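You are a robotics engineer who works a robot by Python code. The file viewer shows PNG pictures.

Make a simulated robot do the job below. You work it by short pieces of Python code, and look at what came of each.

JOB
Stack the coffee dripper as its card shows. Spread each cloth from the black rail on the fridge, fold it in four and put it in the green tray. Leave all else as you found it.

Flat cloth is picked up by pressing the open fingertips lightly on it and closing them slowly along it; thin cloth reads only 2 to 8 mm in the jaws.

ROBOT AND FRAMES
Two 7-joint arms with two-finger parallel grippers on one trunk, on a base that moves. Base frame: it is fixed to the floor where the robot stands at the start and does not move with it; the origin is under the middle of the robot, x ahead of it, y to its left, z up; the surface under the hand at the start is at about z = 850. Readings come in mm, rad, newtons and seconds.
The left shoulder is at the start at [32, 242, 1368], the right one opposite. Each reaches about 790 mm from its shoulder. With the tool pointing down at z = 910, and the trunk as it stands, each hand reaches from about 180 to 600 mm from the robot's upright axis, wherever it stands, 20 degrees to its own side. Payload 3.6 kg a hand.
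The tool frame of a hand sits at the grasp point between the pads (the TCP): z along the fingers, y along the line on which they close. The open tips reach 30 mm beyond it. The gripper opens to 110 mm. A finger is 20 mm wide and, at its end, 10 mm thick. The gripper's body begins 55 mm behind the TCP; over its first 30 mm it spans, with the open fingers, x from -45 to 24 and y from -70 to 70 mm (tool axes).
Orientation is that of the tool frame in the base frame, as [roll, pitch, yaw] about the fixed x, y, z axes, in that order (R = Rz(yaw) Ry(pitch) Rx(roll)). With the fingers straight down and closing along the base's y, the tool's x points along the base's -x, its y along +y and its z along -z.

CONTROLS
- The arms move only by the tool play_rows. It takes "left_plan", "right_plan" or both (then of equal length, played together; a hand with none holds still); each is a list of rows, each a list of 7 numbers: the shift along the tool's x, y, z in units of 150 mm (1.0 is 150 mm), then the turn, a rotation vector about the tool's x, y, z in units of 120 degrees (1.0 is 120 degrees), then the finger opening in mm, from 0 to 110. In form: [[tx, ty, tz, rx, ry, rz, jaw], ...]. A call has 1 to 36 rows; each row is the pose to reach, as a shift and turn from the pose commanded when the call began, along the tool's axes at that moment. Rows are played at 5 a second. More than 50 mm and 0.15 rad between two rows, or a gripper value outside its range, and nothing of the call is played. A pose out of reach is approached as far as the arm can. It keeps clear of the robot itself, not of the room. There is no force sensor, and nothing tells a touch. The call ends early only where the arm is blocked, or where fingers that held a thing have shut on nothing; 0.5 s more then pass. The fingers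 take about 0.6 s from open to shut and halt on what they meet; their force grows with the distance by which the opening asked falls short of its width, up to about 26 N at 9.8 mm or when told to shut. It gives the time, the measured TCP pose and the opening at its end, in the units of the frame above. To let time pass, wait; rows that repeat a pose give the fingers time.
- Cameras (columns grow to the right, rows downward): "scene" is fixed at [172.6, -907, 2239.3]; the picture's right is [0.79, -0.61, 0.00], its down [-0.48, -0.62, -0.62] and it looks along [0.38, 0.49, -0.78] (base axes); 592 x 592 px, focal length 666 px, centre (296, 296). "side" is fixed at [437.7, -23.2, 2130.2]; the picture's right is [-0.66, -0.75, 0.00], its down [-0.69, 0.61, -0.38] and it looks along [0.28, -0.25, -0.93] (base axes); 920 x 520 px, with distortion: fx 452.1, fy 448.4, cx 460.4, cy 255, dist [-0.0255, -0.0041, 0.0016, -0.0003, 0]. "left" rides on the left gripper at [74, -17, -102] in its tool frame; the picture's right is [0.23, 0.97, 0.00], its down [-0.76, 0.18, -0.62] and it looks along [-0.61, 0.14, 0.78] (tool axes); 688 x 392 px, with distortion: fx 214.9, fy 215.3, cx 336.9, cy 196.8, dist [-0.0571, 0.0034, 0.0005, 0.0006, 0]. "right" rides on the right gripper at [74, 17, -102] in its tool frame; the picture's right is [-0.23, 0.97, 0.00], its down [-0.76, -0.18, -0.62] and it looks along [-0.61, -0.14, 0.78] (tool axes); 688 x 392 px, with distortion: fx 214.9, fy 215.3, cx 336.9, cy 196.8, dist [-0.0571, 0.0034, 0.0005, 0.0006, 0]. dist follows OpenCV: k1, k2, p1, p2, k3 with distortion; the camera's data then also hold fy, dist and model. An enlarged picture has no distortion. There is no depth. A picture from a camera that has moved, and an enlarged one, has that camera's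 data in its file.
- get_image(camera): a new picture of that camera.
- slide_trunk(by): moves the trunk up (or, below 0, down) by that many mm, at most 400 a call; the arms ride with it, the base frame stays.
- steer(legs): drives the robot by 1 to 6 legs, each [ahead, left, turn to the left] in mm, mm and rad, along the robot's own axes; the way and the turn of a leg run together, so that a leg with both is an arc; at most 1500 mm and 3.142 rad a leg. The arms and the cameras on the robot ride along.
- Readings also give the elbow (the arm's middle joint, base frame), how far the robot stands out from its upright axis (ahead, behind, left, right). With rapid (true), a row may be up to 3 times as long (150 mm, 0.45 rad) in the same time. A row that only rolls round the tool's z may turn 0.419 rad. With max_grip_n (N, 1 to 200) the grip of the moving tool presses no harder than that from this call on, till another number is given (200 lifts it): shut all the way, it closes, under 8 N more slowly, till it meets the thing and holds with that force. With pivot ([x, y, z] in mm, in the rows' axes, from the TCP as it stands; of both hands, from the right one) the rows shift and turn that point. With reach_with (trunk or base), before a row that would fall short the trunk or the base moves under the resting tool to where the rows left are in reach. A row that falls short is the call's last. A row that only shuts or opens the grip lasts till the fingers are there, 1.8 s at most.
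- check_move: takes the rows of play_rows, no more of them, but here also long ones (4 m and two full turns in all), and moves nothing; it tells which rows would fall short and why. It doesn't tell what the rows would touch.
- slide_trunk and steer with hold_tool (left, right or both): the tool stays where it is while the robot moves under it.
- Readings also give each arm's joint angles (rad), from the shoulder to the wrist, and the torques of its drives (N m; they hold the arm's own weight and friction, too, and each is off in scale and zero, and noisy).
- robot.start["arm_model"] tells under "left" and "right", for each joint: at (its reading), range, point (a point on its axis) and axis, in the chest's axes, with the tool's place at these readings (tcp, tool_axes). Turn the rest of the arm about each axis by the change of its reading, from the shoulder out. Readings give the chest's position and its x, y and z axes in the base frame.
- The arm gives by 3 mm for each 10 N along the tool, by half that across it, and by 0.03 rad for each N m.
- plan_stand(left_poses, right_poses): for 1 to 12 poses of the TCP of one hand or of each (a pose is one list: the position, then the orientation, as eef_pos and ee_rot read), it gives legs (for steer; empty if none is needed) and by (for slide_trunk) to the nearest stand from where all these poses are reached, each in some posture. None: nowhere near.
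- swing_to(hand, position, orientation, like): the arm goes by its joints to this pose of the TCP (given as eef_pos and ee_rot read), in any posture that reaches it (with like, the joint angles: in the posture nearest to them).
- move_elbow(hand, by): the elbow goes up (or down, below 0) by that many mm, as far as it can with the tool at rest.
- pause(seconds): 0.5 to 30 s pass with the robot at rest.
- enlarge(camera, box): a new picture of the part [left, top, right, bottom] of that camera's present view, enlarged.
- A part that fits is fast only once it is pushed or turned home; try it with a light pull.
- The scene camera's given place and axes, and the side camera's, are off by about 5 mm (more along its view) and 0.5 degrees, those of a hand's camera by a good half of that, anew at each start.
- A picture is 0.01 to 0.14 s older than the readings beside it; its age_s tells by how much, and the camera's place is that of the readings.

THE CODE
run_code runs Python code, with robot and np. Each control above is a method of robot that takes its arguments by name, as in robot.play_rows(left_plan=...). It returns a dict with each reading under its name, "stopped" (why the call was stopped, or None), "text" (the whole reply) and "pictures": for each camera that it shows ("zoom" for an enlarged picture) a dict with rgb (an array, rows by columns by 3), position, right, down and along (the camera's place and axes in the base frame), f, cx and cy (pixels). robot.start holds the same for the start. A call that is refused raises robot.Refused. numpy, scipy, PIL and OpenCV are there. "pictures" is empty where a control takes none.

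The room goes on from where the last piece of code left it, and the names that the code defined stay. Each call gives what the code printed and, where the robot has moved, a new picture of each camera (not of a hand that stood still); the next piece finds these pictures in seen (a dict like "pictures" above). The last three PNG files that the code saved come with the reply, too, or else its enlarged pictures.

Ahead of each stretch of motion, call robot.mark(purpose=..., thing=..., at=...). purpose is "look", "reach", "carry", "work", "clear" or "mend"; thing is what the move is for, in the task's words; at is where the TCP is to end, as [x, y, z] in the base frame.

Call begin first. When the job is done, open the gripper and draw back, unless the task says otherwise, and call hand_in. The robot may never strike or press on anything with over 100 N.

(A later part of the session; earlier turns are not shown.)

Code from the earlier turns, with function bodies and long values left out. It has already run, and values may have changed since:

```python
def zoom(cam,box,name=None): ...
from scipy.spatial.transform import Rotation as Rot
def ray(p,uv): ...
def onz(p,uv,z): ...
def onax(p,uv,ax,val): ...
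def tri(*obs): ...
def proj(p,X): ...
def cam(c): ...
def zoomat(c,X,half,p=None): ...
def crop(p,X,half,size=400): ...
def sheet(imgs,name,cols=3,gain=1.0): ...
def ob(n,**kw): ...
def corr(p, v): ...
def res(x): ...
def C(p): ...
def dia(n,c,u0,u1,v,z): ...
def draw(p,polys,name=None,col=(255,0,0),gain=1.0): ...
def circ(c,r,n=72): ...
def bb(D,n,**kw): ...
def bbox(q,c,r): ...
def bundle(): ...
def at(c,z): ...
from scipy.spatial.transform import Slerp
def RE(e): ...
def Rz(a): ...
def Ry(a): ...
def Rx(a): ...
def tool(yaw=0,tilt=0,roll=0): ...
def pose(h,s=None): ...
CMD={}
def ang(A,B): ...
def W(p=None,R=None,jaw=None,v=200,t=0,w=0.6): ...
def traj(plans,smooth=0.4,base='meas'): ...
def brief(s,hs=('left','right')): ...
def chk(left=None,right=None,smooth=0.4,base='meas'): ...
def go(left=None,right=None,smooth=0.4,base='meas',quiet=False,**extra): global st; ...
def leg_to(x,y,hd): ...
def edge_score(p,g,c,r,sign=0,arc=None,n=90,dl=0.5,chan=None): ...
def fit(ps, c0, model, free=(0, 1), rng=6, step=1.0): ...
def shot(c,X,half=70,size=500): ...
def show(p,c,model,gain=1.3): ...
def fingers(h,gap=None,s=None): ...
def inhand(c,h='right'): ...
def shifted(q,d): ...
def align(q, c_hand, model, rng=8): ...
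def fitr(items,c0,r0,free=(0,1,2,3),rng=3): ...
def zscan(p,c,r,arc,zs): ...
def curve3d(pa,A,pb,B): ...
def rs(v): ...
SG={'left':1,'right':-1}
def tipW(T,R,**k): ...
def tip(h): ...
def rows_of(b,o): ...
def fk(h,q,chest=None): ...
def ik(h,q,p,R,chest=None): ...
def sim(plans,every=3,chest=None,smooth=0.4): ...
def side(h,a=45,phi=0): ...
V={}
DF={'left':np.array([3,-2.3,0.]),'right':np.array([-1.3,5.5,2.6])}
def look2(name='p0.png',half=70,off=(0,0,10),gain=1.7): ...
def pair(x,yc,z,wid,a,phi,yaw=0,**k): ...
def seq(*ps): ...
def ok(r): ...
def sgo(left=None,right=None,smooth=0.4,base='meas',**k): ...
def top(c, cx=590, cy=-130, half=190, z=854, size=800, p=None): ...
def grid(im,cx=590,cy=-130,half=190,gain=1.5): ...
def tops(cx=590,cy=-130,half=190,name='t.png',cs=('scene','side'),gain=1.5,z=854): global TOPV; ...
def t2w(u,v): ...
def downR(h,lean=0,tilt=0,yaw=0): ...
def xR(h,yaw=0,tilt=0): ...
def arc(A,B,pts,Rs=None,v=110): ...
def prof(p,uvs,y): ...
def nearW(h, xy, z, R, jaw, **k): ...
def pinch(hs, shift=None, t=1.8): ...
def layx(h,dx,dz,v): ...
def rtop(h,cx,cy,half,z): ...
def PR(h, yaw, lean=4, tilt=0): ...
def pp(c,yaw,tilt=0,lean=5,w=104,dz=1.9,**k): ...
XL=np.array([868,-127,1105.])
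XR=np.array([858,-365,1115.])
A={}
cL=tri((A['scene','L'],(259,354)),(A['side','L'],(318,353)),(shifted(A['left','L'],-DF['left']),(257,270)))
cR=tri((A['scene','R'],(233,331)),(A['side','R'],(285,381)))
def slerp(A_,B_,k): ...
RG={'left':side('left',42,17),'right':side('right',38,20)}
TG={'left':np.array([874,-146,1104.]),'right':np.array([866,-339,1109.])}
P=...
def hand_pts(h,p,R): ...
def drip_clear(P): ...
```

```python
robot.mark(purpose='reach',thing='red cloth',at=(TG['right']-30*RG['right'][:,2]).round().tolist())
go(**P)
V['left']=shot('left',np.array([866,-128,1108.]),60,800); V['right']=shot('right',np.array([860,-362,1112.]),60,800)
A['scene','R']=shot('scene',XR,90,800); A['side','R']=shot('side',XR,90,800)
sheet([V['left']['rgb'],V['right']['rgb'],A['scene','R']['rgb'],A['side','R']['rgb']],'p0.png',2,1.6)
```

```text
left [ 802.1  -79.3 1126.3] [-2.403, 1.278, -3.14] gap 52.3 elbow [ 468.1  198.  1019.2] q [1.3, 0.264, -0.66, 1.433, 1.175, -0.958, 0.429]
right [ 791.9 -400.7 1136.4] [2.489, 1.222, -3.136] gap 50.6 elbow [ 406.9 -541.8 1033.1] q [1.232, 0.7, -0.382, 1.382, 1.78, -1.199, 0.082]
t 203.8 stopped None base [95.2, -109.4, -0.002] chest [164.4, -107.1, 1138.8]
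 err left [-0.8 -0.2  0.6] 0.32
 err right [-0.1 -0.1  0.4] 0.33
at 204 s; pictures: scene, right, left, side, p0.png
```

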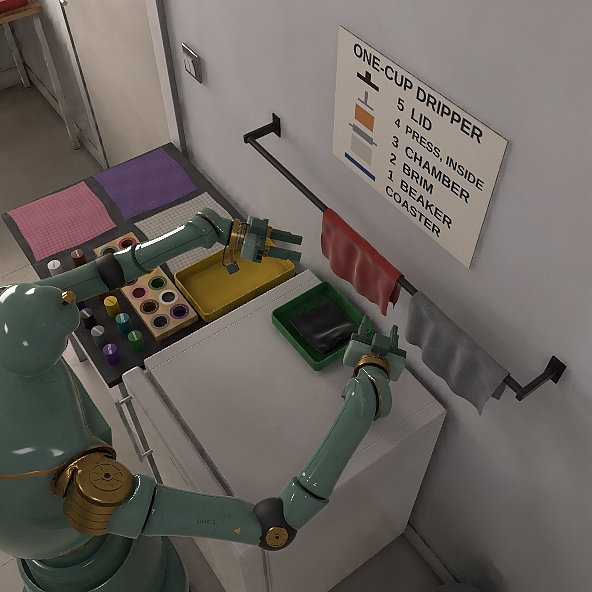

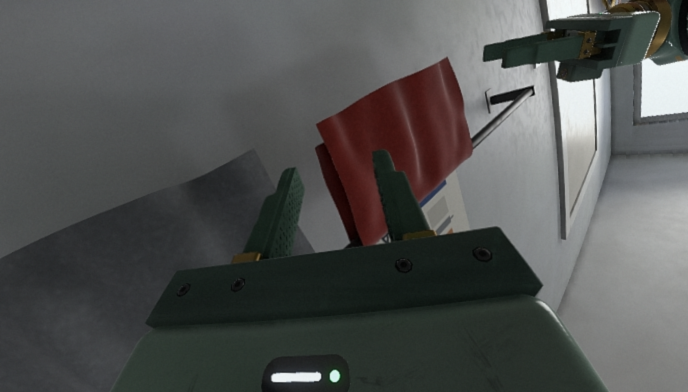

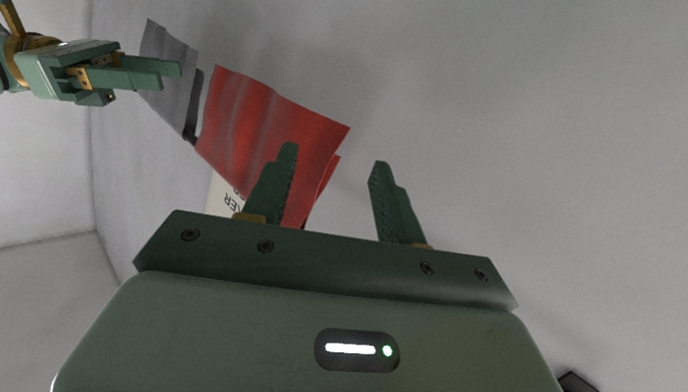

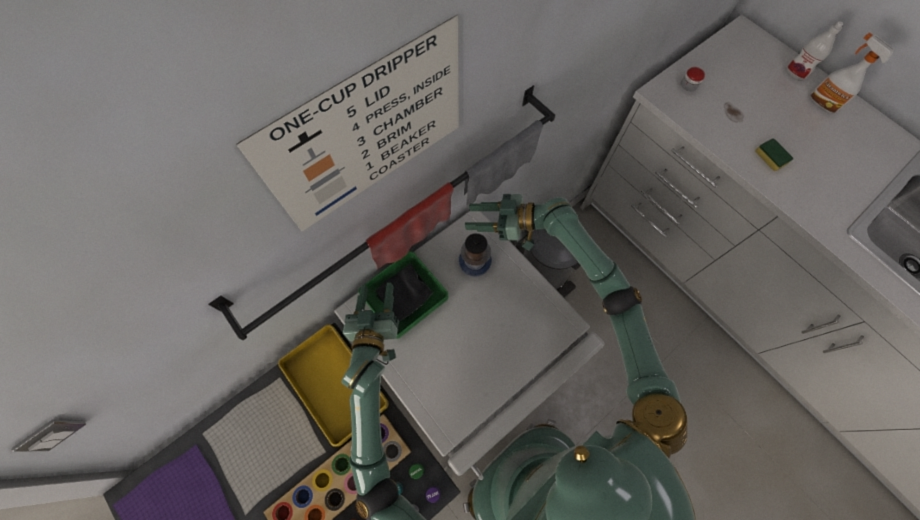

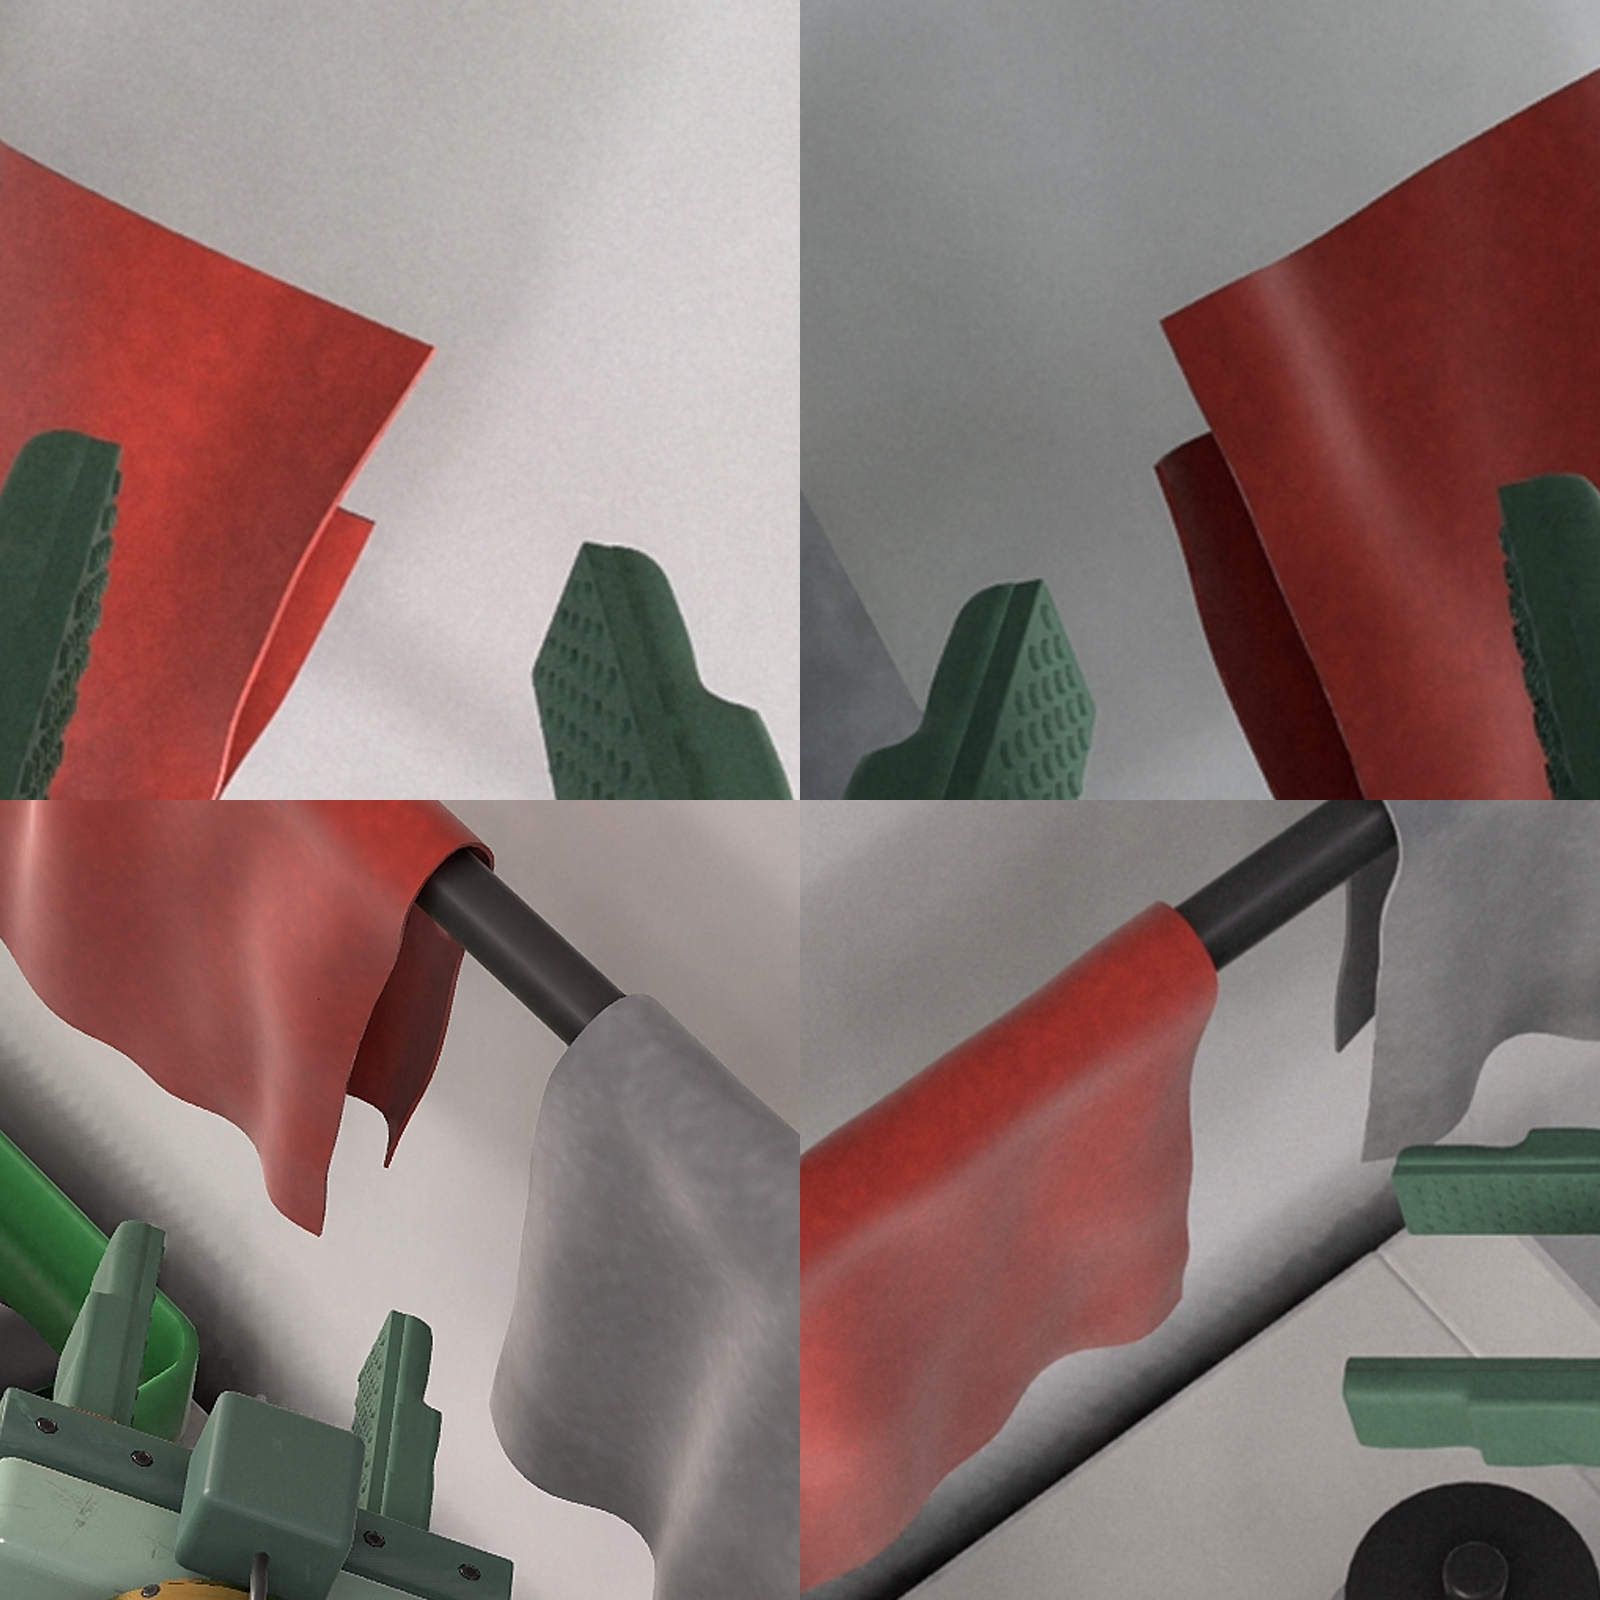

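```python
print('L front',tri((V['left'],(434,347)),(A['left','L'],(257,270)),(shifted(A['side','L'],DF['left']),(318,353))))
print('L rear',tri((V['left'],(374,522)),(A['left','L'],(398,348))))
print('R front',tri((V['right'],(361,321)),(shifted(A['scene','R'],DF['right']),(320,436)),(shifted(A['side','R'],DF['right']),(382,497))))
print('R rear',tri((V['right'],(355,467)),(shifted(A['scene','R'],DF['right']),(387,367))))
print('hem R'); curve3d(V['right'],[(420,292),(470,267),(520,238),(600,186)],shifted(A['scene','R'],DF['right']),[(320,436),(290,420),(268,395),(258,355),(240,328),(180,298),(120,250),(50,210),(0,140)])
print(fingers('right'))
print(tip('left'),tip('right'))
```

```text
L front (array([ 866. , -124.5, 1096.7]), array([1. , 0.9, 0.1]))
L rear (array([ 888.1, -134.5, 1129.6]), array([0.8, 0.8]))
R front (array([ 859.3, -360.3, 1096.3]), array([1.7, 2.4, 2. ]))
R rear (array([ 875. , -363. , 1114.5]), array([1.5, 1.5]))
hem R
(420, 292) [292.7 421.4] [ 859.1 -349.9 1094.6] 0.04
(470, 267) [266.3 388.3] [ 860.9 -339.1 1094.5] 0.03
(520, 238) [244.6 334.9] [ 868.  -324.1 1093.8] 0.0
(600, 186) [187.8 301.9] [ 865.3 -307.8 1091.9] 0.02
[array([[ 759.1, -392.9, 1137.7],
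       [ 796.2, -362.4, 1124.1],
       [ 803.1, -362.3, 1142.9],
       [ 765.9, -392.9, 1156.5]]), array([[ 796.2, -362.4, 1124.1],
       [ 790.5, -354.4, 1126.2],
       [ 768.2, -372.8, 1134.3]]), array([[ 788.2, -433. , 1127.2],
       [ 825.3, -402.4, 1113.6],
       [ 832.2, -402.4, 1132.4],
       [ 795. , -432.9, 1146. ]]), array([[ 825.3, -402.4, 1113.6],
       [ 831.1, -410.3, 1111.5],
       [ 808.8, -428.7, 1119.7]])]
[ 823.4  -99.5 1119.9] [ 814.2 -382.4 1128.3]
at 204 s; pictures: none, as the robot has not moved
```

```python
TG={'left':np.array([874,-146,1103.5]),'right':np.array([866,-340,1100.])}
P={h:[tipW(TG[h]-45*RG[h][:,2],RG[h],jaw=48,v=110),tipW(TG[h],RG[h],jaw=46,v=90)] for h in SG}
print(drip_clear(P))
sgo(**P,smooth=0.3)
go(**{h:[W(CMD[h][0],jaw=0,t=0.2)] for h in SG},smooth=0,base='cmd')
look2(half=55,off=(0,0,5),gain=1.6)
A['scene','R']=shot('scene',np.array([850,-250,1130.]),170,800); A['side','R']=shot('side',np.array([850,-250,1130.]),200,800)
sheet([A['scene','R']['rgb'],A['side','R']['rgb']],'p1.png',2,1.4)
```

```text
{'left': 226, 'right': 45}
6 rows: every row is in reach
left [ 853.2 -125.3 1109.6] [-2.41, 1.276, -3.14] gap 46.3 elbow [ 484.  138. 1046.] q [1.407, 0.073, -0.689, 1.042, 1.187, -0.791, 0.195]
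right [ 843.8 -358.2 1108.2] [2.468, 1.223, 3.14] gap 47.8 elbow [ 441.8 -493.  1035. ] q [1.302, 0.515, -0.424, 1.143, 1.702, -1.124, -0.075]
t 205.5 stopped None base [95.2, -109.4, -0.002] chest [164.4, -107.1, 1138.8]
 err left [ 0.5  0.6 -0.4] 0.2
 err right [0.  0.3 0.1] 0.51
left [ 853.2 -125.6 1110.4] [-2.409, 1.274, -3.138] gap 1.9 elbow [ 485.   137.9 1046.9] q [1.408, 0.072, -0.689, 1.04, 1.185, -0.792, 0.197]
right [ 843.8 -357.9 1108.6] [2.466, 1.222, 3.136] gap 1.9 elbow [ 441.8 -493.  1035. ] q [1.304, 0.515, -0.424, 1.143, 1.7, -1.126, -0.07]
t 206.6 stopped None base [95.2, -109.4, -0.002] chest [164.4, -107.1, 1138.8]
 err left [0.5 0.3 0.4] 0.23
 err right [0.  0.6 0.5] 0.42
at 208 s; pictures: scene, right, left, side, p0.png, p1.png
```

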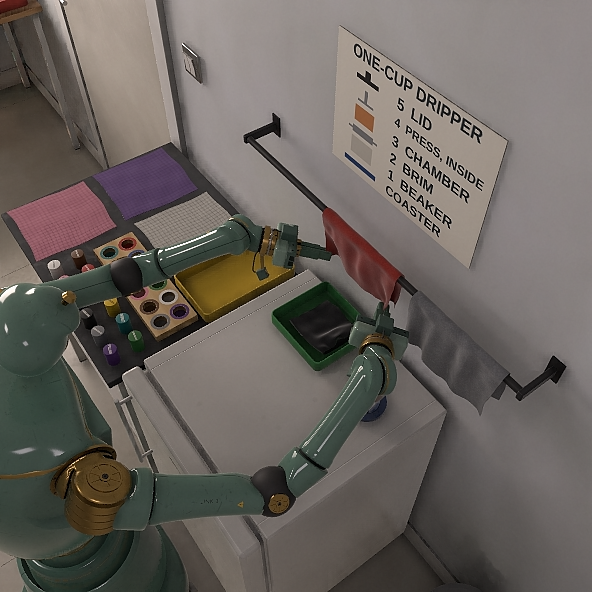

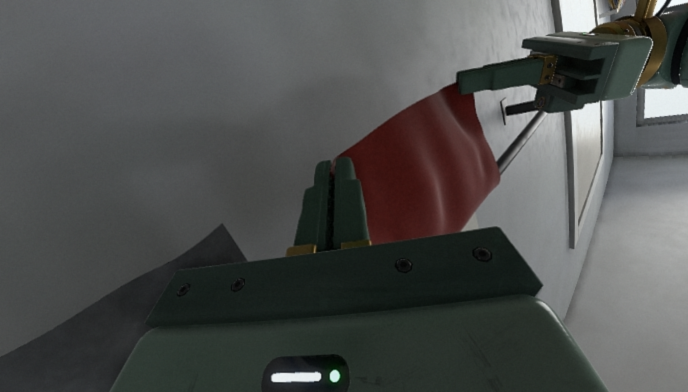

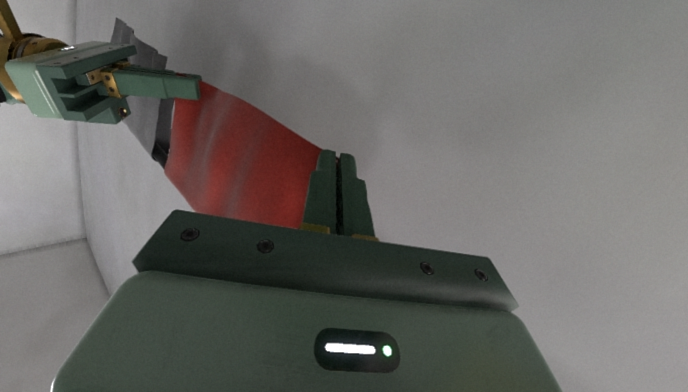

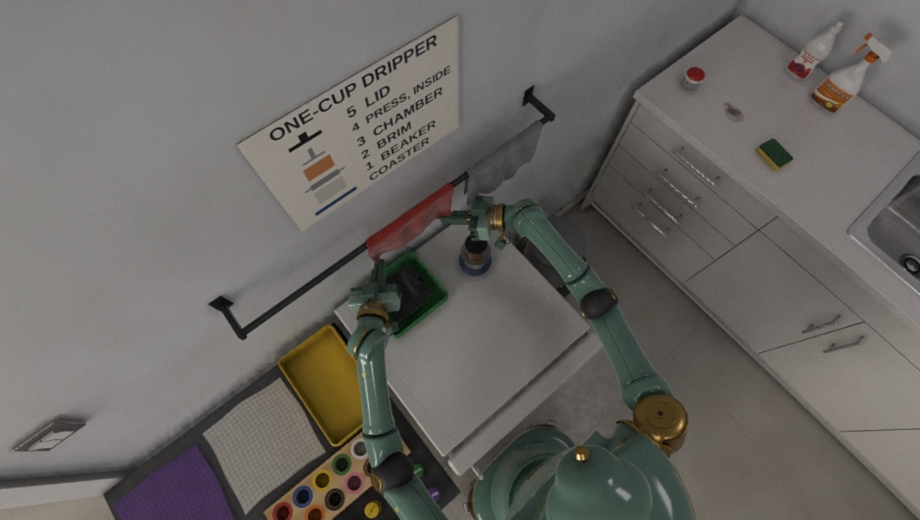

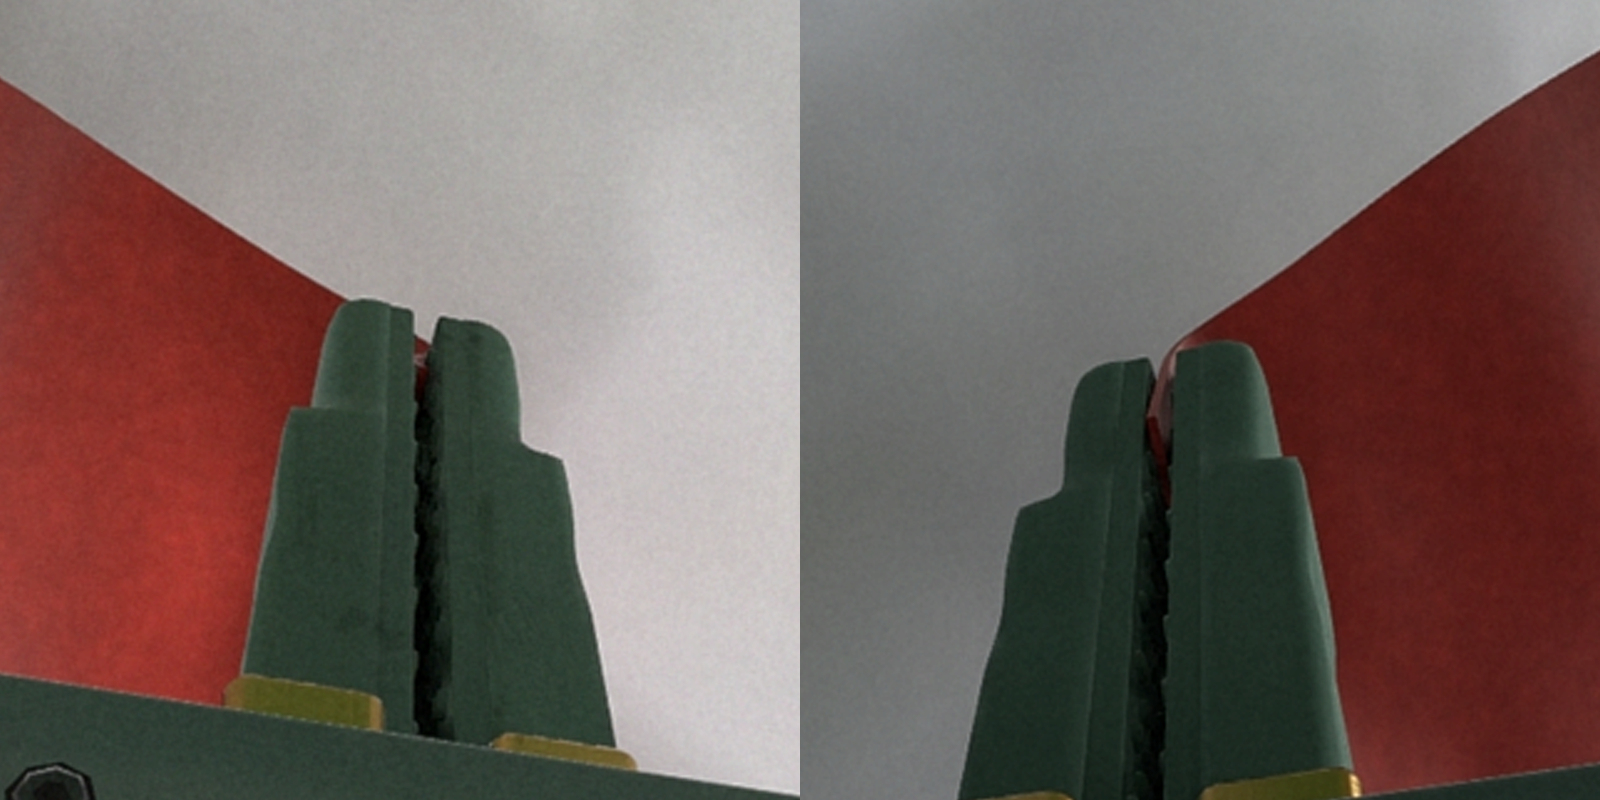

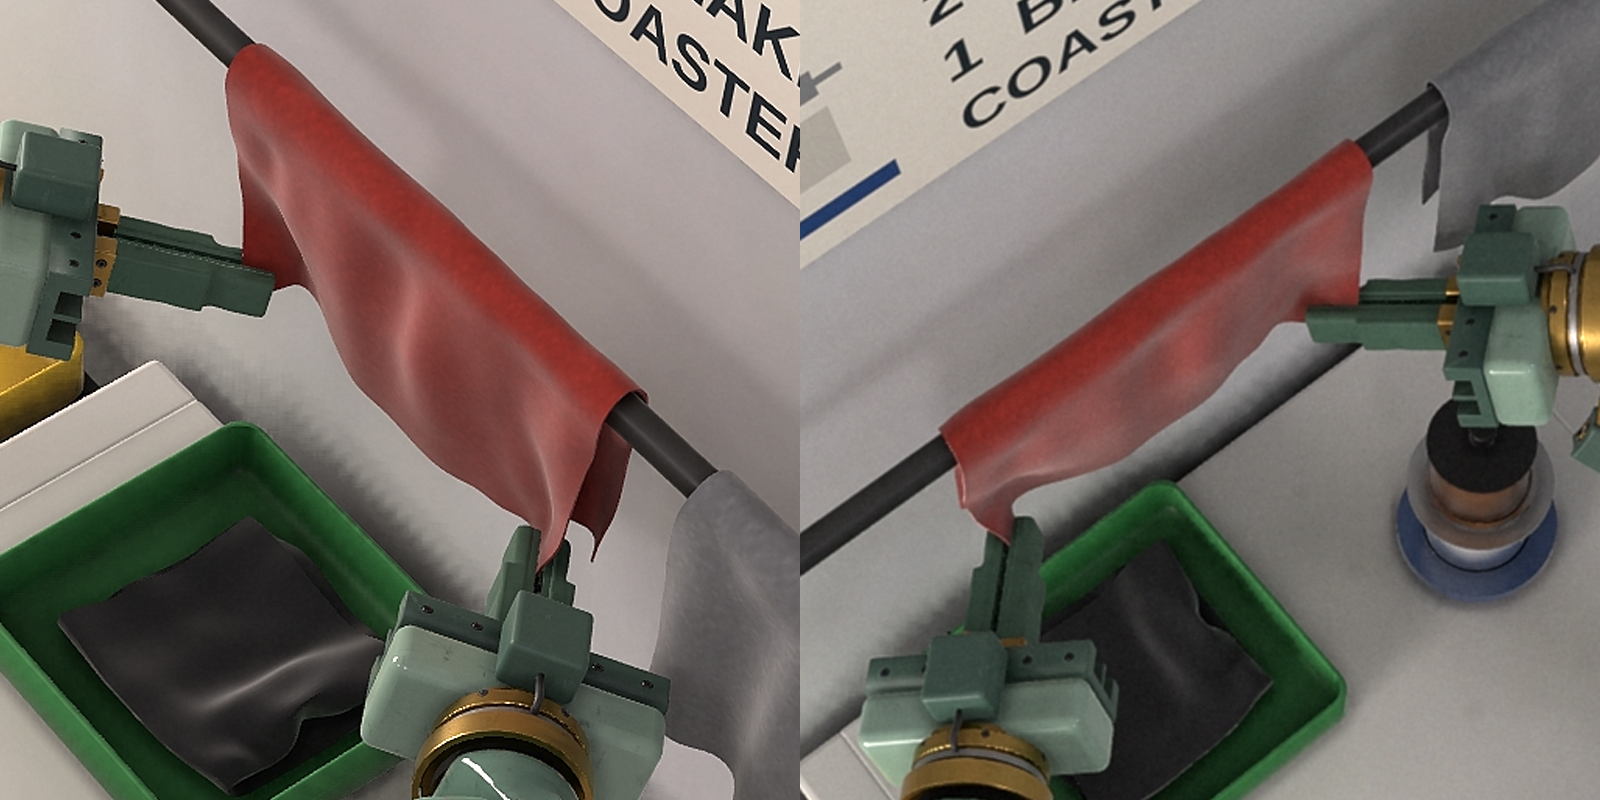

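```python
def pz(x,yc,z,wid,a,phi,yaw=0,dz=1.7,**k):
    return {h:tipW(np.array([x,yc,z+SG[h]*dz])+Rz(yaw)@np.array([0,SG[h]*wid/2,0]),Rz(yaw)@side(h,a,phi),**k) for h in SG}
P1=seq(pz(815,-243,1128,194,40,26,-2,v=150),pz(755,-243,1195,194,40,42,-2,v=170),pz(725,-241,1275,194,40,54,-2,v=170),pz(690,-238,1340,194,40,62,-2,v=170),pz(655,-228,1352,194,40,63,-2,v=150),
       pz(672,-190,1285,194,40,70,-2,v=170),pz(716,-152,1150,194,38,80,-2,v=170),pz(718,-150,1112,194,38,80,-2,v=100))
sim(P1,every=3); print(drip_clear(P1)); r=chk(**P1)
```

```text
l 0 [ 846. -126. 1114.] q 1.41 0.08 -0.69 1.08 1.17 -0.83 0.26 el [ 484.  141. 1046.] wr [ 712.    1. 1158.] 
l 3 [ 781. -126. 1162.] q 1.48 0.15 -0.69 1.35 1.29 -1.28 0.76 el [ 489.  161. 1068.] wr [ 661.    0. 1237.] 
l 6 [ 731. -125. 1245.] q 1.74 0.12 -0.69 1.26 1.66 -1.69 1.14 el [ 497.  154. 1150.] wr [ 636.    0. 1351.] 
l 9 [ 695. -122. 1337.] q 2.05 0.04 -0.68 0.92 2.00 -1.96 1.33 el [ 477.  128. 1246.] wr [ 625.    2. 1461.] 
l 12 [ 656.  -98. 1351.] q 2.09 0.12 -0.69 1.02 2.23 -2.12 1.56 el [ 473.  152. 1255.] wr [ 600.   26. 1483.] 
l 15 [ 684.  -62. 1265.] q 1.90 0.22 -0.71 1.12 2.28 -2.14 1.56 el [ 487.  184. 1197.] wr [ 646.   60. 1406.] 
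l 18 [ 713.  -39. 1178.] q 1.74 0.25 -0.71 1.09 2.24 -2.14 1.47 el [ 492.  194. 1148.] wr [ 690.   80. 1325.] 
l 21 [ 718.  -34. 1137.] q 1.64 0.28 -0.70 1.15 2.18 -2.09 1.42 el [ 490.  201. 1118.] wr [ 696.   83. 1284.] 
r 0 [ 837. -358. 1112.] q 1.30 0.53 -0.43 1.18 1.70 -1.14 -0.02 el [ 440. -497. 1035.] wr [ 698. -476. 1164.] 
r 3 [ 773. -359. 1159.] q 1.36 0.70 -0.50 1.45 1.79 -1.36 0.45 el [ 420. -539. 1061.] wr [ 644. -476. 1233.] 
r 6 [ 723. -358. 1242.] q 1.70 0.73 -0.66 1.37 2.12 -1.76 0.89 el [ 428. -544. 1142.] wr [ 620. -477. 1348.] 
r 9 [ 687. -355. 1333.] q 2.07 0.63 -0.83 1.05 2.46 -2.13 1.19 el [ 429. -515. 1234.] wr [ 608. -474. 1458.] 
r 12 [ 648. -331. 1347.] q 2.15 0.64 -0.91 1.13 2.63 -2.20 1.42 el [ 420. -517. 1250.] wr [ 583. -451. 1480.] 
r 15 [ 676. -293. 1262.] q 1.96 0.62 -0.92 1.23 2.54 -2.07 1.42 el [ 442. -511. 1205.] wr [ 629. -412. 1403.] 
r 18 [ 705. -269. 1175.] q 1.80 0.56 -0.95 1.21 2.43 -1.98 1.36 el [ 458. -495. 1162.] wr [ 674. -386. 1322.] 
r 21 [ 710. -265. 1134.] q 1.71 0.57 -0.94 1.26 2.36 -1.91 1.31 el [ 458. -498. 1137.] wr [ 680. -381. 1281.] 
{'left': 227, 'right': 53}
22 rows: every row is in reach
at 208 s; pictures: scene, side
```

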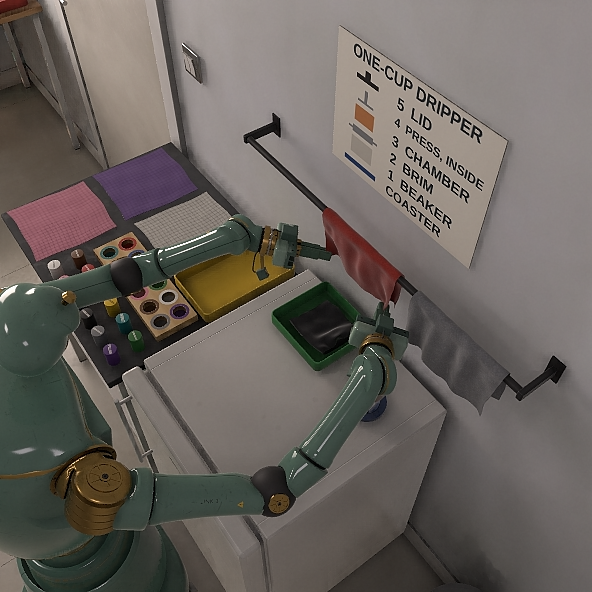

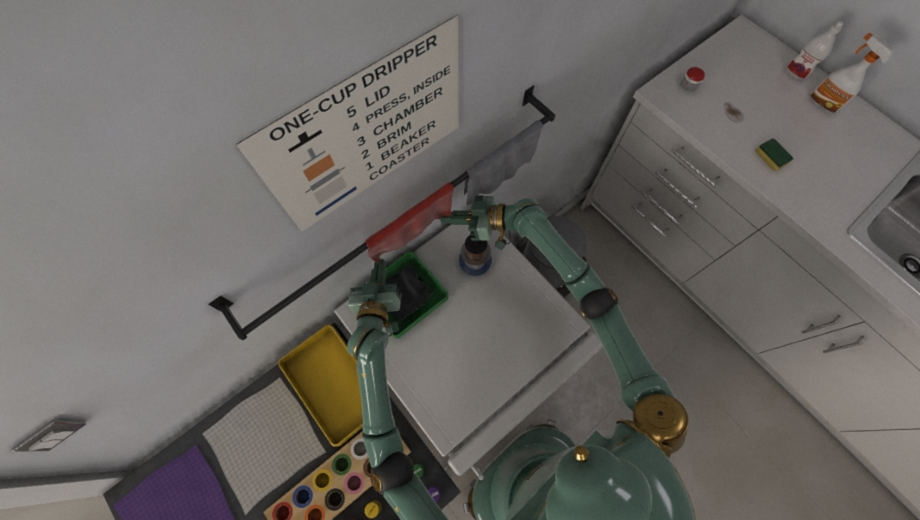

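```python
robot.mark(purpose='carry',thing='red cloth',at=[644,-345,1372])
go(**{h:P1[h][:5] for h in SG})
a=shot('scene',np.array([720,-230,1230.]),230,800); b=shot('side',np.array([720,-230,1230.]),230,800)
sheet([a['rgb'],b['rgb']],'p1.png',2,1.4)
```

```text
left [ 648.5 -111.3 1373.7] [-2.447, 0.475, 3.107] gap 1.9 elbow [ 465.   142.1 1273.9] q [2.155, 0.086, -0.714, 0.97, 2.208, -2.093, 1.536]
right [ 640.7 -342.2 1370.2] [2.45, 0.473, 3.109] gap 1.9 elbow [ 412.  -518.9 1265. ] q [2.215, 0.646, -0.927, 1.087, 2.656, -2.222, 1.4]
t 210.8 stopped None base [95.2, -109.5, -0.002] chest [164.5, -107.1, 1138.7]
 err left [-0.1  0.1 -0.5] 0.3
 err right [ 0.2  1.6 -0.6] 0.35
at 212 s; pictures: scene, right, left, side, p1.png
```

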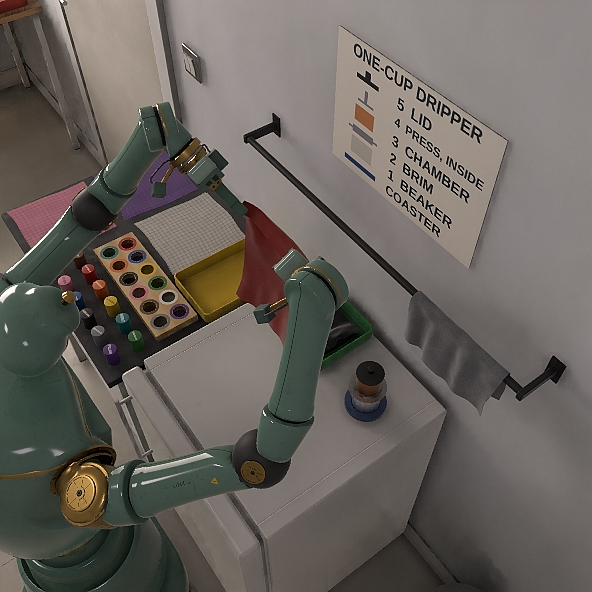

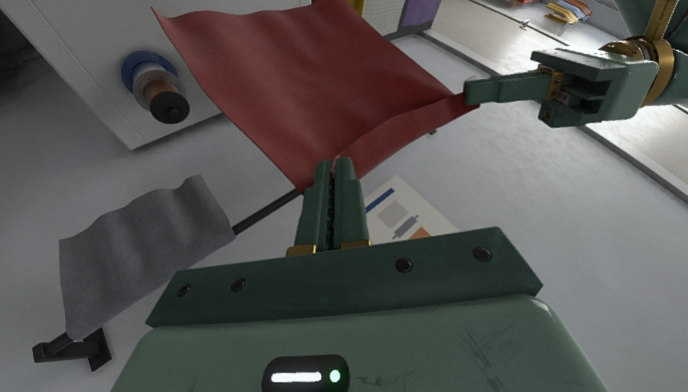

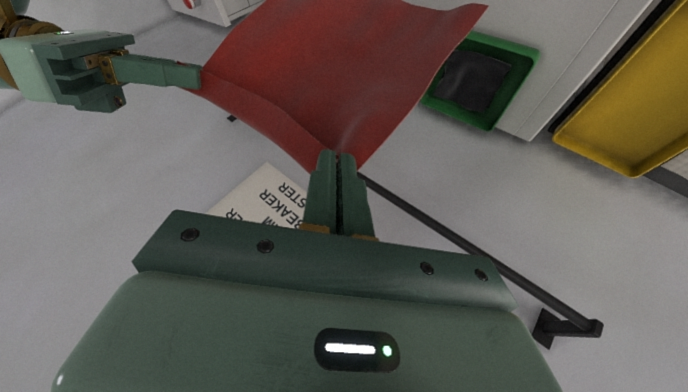

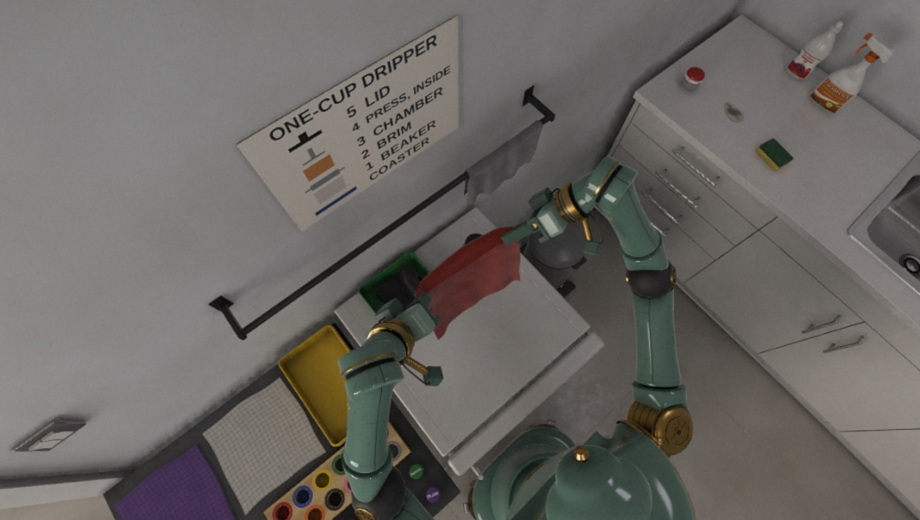

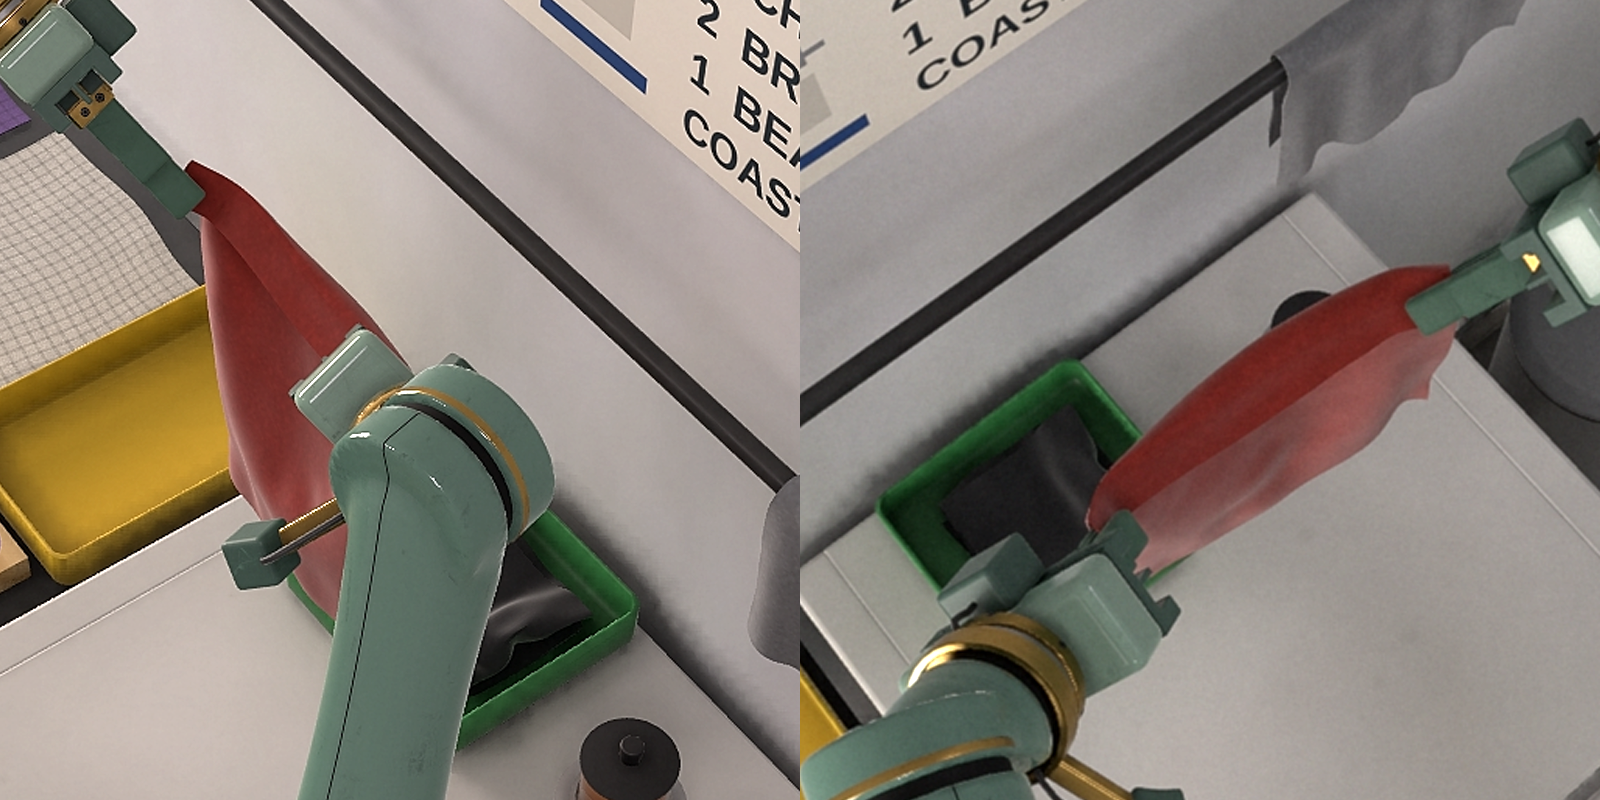

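```python
pr=C(dict(cam('right'),cam='right')); pl=C(dict(cam('left'),cam='left'))
print(tri((b,(628,398)),(shifted(pr,-DF['right']),(152,8))))
print(tri((b,(340,572)),(shifted(pl,-DF['left']),(487,5))))
print(tip('left'),tip('right'))
```

```text
(array([ 632.2, -356.4, 1144.9]), array([27., 27.]))
(array([ 769.2, -211.5,  739.7]), array([30.4, 30.4]))
[ 658.4 -130.9 1353.2] [ 651.8 -323.4 1349.6]
at 216 s; pictures: none, as the robot has not moved
```

```python
XC=np.array([660,-230,1130.])
b=shot('side',XC,170,800); a=shot('scene',XC,190,800)
pr=C(dict(cam('right'),cam='right')); pl=C(dict(cam('left'),cam='left'))
sheet([a['rgb'],b['rgb'],pl['rgb'],pr['rgb']],'p1.png',2,1.4)
```

```text
at 216 s; pictures: p1.png
```

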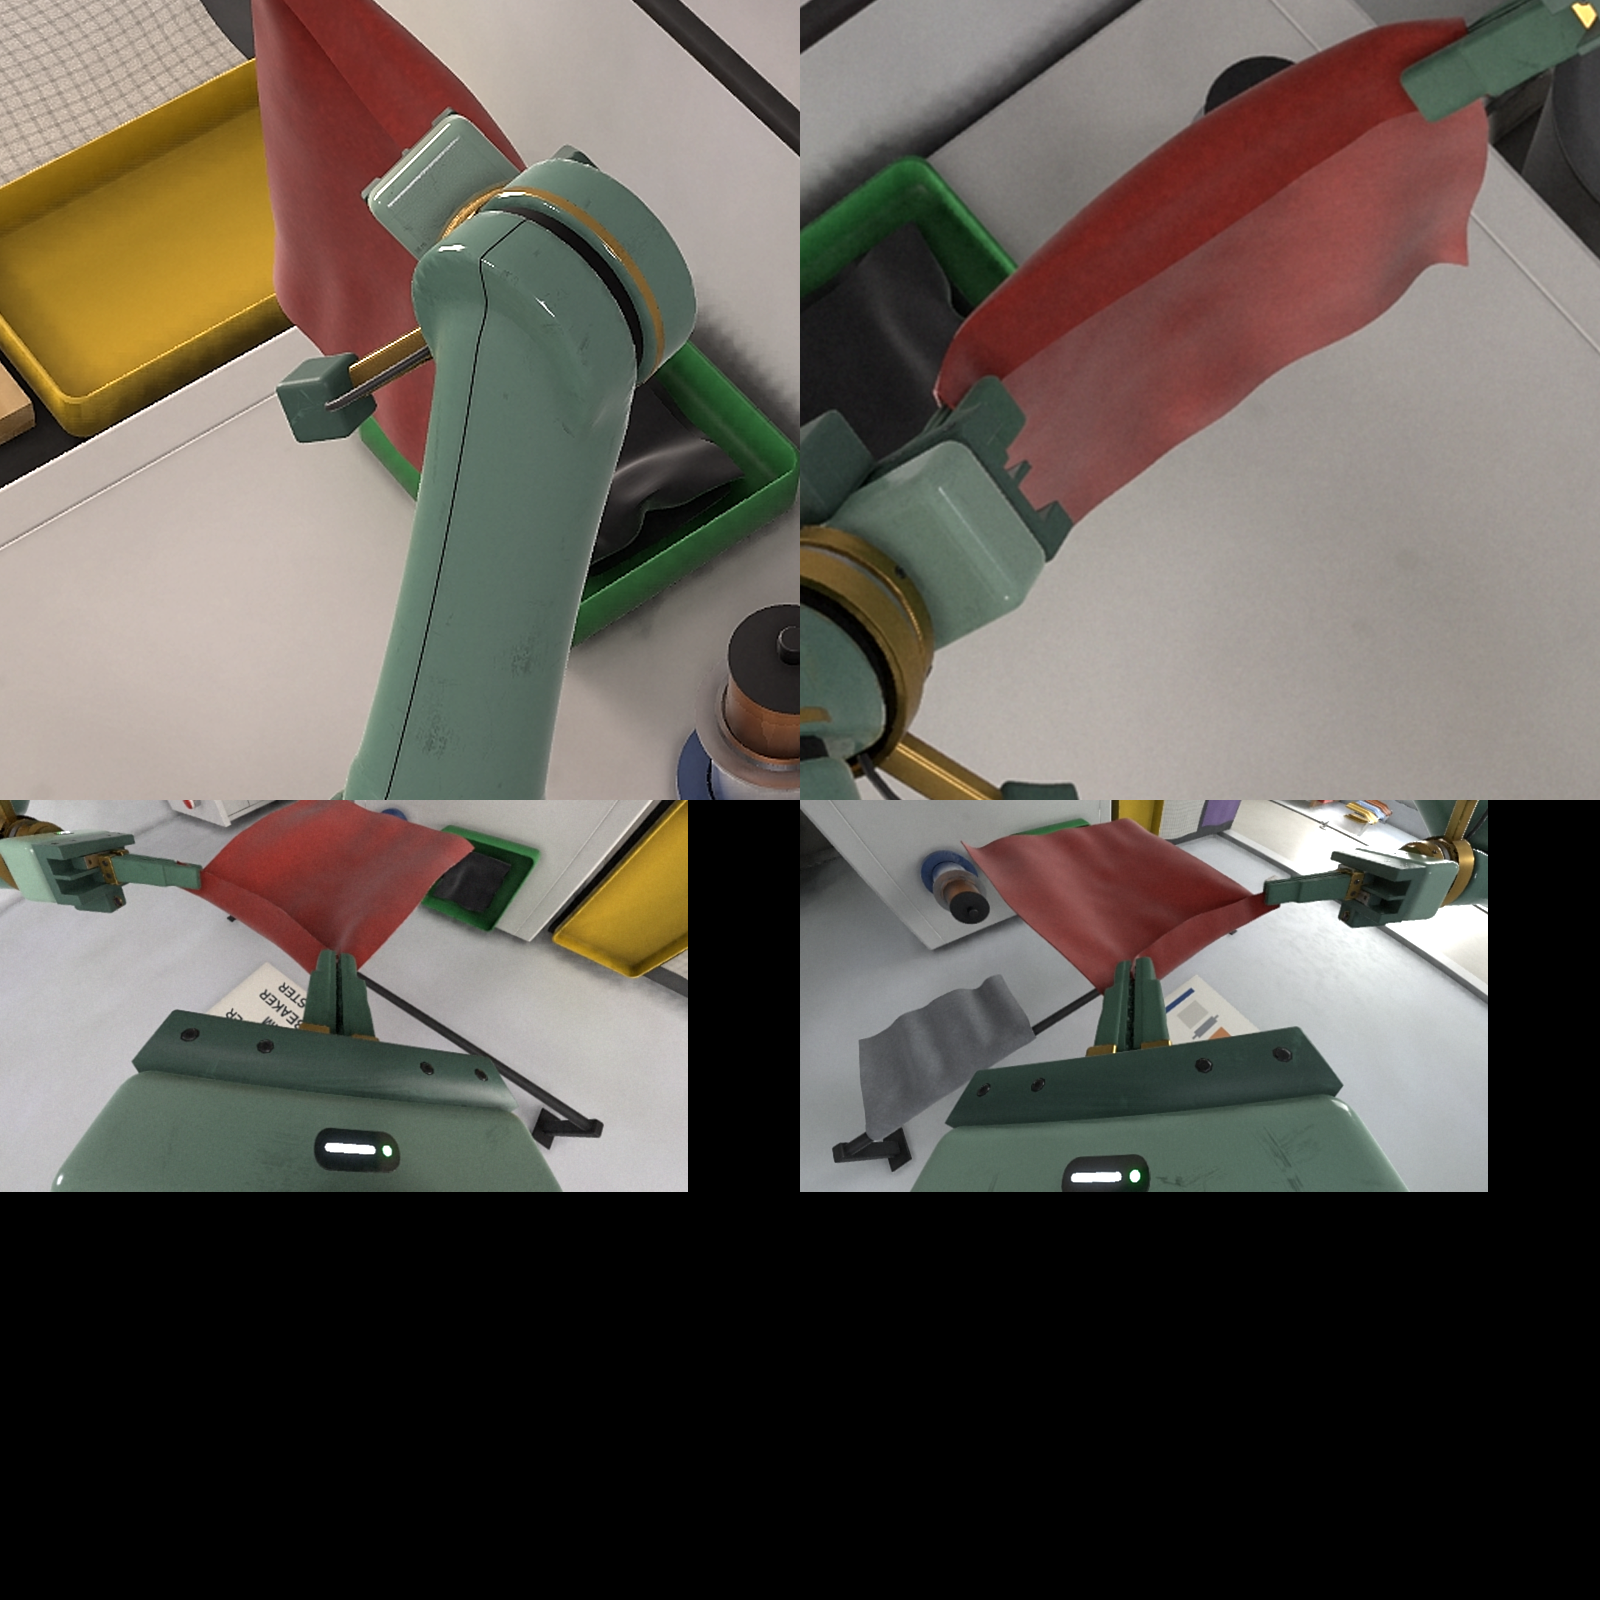

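```python
print(tri((b,(668,265)),(shifted(pr,-DF['right']),(161,42))))
print(tri((shifted(pr,-DF['right']),(329,19)),(shifted(pl,-DF['left']),(473,46))))
P2=seq(pz(670,-190,1285,194,40,70,-2,v=170),pz(708,-153,1160,194,38,80,-2,v=170),pz(712,-150,1112,194,38,80,-2,v=110),pz(706,-150,1090,194,38,80,-2,v=90),pz(678,-150,1052,194,38,82,-2,v=130),pz(600,-150,968,194,38,86,-2,v=150),pz(522,-150,897,195,38,90,-2,v=150),pz(470,-150,868,196,38,90,-2,v=100))
sim(P2,every=4); print(drip_clear(P2)); r=chk(**P2)
```

```text
(array([ 634.3, -359.8, 1135.2]), array([0.1, 0.1]))
(array([ 671.6, -128.3, 1116.1]), array([0.5, 0.5]))
l 0 [ 651. -107. 1366.] q 2.13 0.10 -0.72 0.99 2.22 -2.10 1.54 el [ 468.  146. 1268.] wr [ 590.   17. 1497.] 
l 4 [ 684.  -58. 1257.] q 1.89 0.24 -0.74 1.13 2.30 -2.12 1.56 el [ 487.  190. 1194.] wr [ 648.   63. 1398.] 
l 8 [ 711.  -35. 1149.] q 1.67 0.30 -0.74 1.17 2.22 -2.08 1.45 el [ 489.  206. 1127.] wr [ 689.   83. 1297.] 
l 12 [ 671.  -34. 1069.] q 1.43 0.41 -0.74 1.49 2.15 -1.98 1.51 el [ 470.  239. 1059.] wr [ 655.   83. 1218.] 
l 16 [591. -34. 983.] q 1.15 0.54 -0.75 1.86 2.05 -1.86 1.60 el [424. 277. 992.] wr [ 586.   83. 1132.] 
l 20 [509. -34. 913.] q 0.88 0.63 -0.75 2.14 1.90 -1.75 1.65 el [367. 303. 944.] wr [ 513.   83. 1062.] 
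l 23 [474. -34. 893.] q 0.77 0.67 -0.76 2.25 1.81 -1.71 1.66 el [342. 312. 931.] wr [ 478.   83. 1043.] 
r 0 [ 643. -338. 1363.] q 2.19 0.65 -0.93 1.10 2.65 -2.21 1.40 el [ 414. -519. 1260.] wr [ 574. -457. 1494.] 
r 4 [ 676. -290. 1253.] q 1.96 0.62 -0.96 1.24 2.54 -2.04 1.42 el [ 441. -512. 1203.] wr [ 631. -409. 1395.] 
r 8 [ 702. -266. 1146.] q 1.75 0.59 -0.97 1.28 2.39 -1.91 1.33 el [ 455. -504. 1146.] wr [ 672. -382. 1293.] 
r 12 [ 663. -265. 1066.] q 1.53 0.73 -0.95 1.58 2.29 -1.75 1.34 el [ 428. -539. 1093.] wr [ 639. -382. 1214.] 
r 16 [ 583. -265.  979.] q 1.27 0.91 -0.95 1.94 2.16 -1.55 1.37 el [ 375. -581. 1049.] wr [ 570. -382. 1129.] 
r 20 [ 500. -266.  909.] q 1.01 1.06 -0.96 2.20 1.98 -1.35 1.36 el [ 319. -610. 1028.] wr [ 496. -383. 1059.] 
r 23 [ 466. -266.  890.] q 0.91 1.13 -0.96 2.31 1.87 -1.26 1.36 el [ 296. -620. 1028.] wr [ 462. -383. 1040.] 
{'left': 307, 'right': 100}
24 rows: every row is in reach
at 216 s; pictures: scene, side
```

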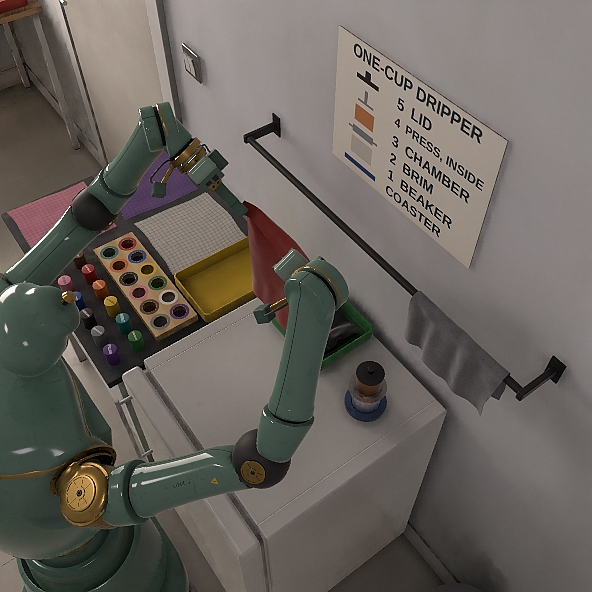

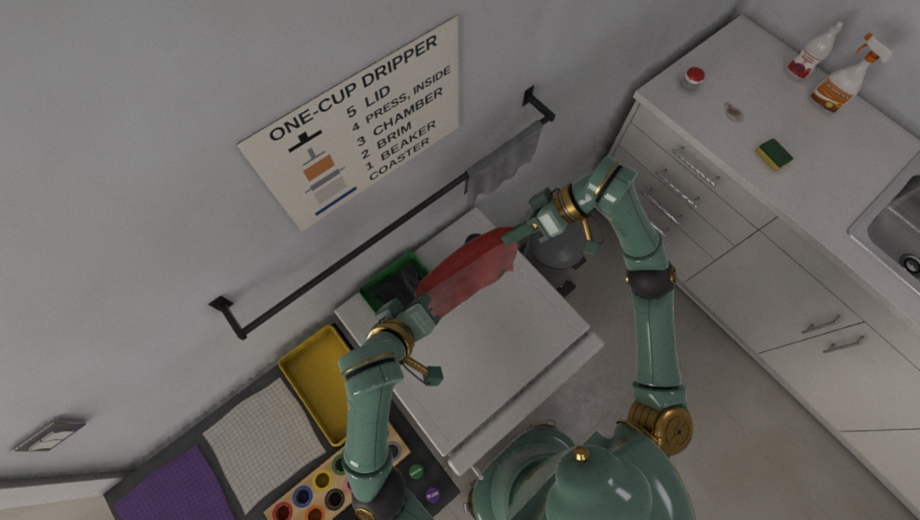

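```python
P2=seq(pz(672,-190,1285,194,40,70,-2,v=140),pz(712,-153,1170,194,38,80,-2,v=140),pz(716,-150,1115,194,38,80,-2,v=90),pz(710,-150,1092,194,38,80,-2,v=70),pz(680,-150,1054,194,38,82,-2,v=120),pz(600,-150,968,194,38,86,-2,v=150),pz(522,-150,897,195,38,90,-2,v=150),pz(470,-150,868,196,38,90,-2,v=100))
robot.mark(purpose='work',thing='red cloth',at=[466,-266,890])
go(**P2)
tops(590,-150,190,'t.png')
look2(half=90,off=(20,0,-5),gain=1.5)
```

```text
left [472.8 -34.7 893.2] [-2.475, -0.005, 3.103] gap 1.9 elbow [342.  313.9 933. ] q [0.775, 0.677, -0.771, 2.25, 1.806, -1.696, 1.656]
right [ 464.8 -265.7  890.8] [2.477, -0.002, 3.108] gap 1.9 elbow [ 295.  -619.8 1025.9] q [0.89, 1.121, -0.944, 2.311, 1.874, -1.269, 1.372]
t 221.9 stopped None base [95.2, -109.4, -0.002] chest [164.0, -107.0, 1139.2]
 err left [-1.3 -1.1 -0.1] 0.4
 err right [-1.1  0.7  0.9] 0.16
at 222 s; pictures: scene, right, left, side, t.png, p0.png
```

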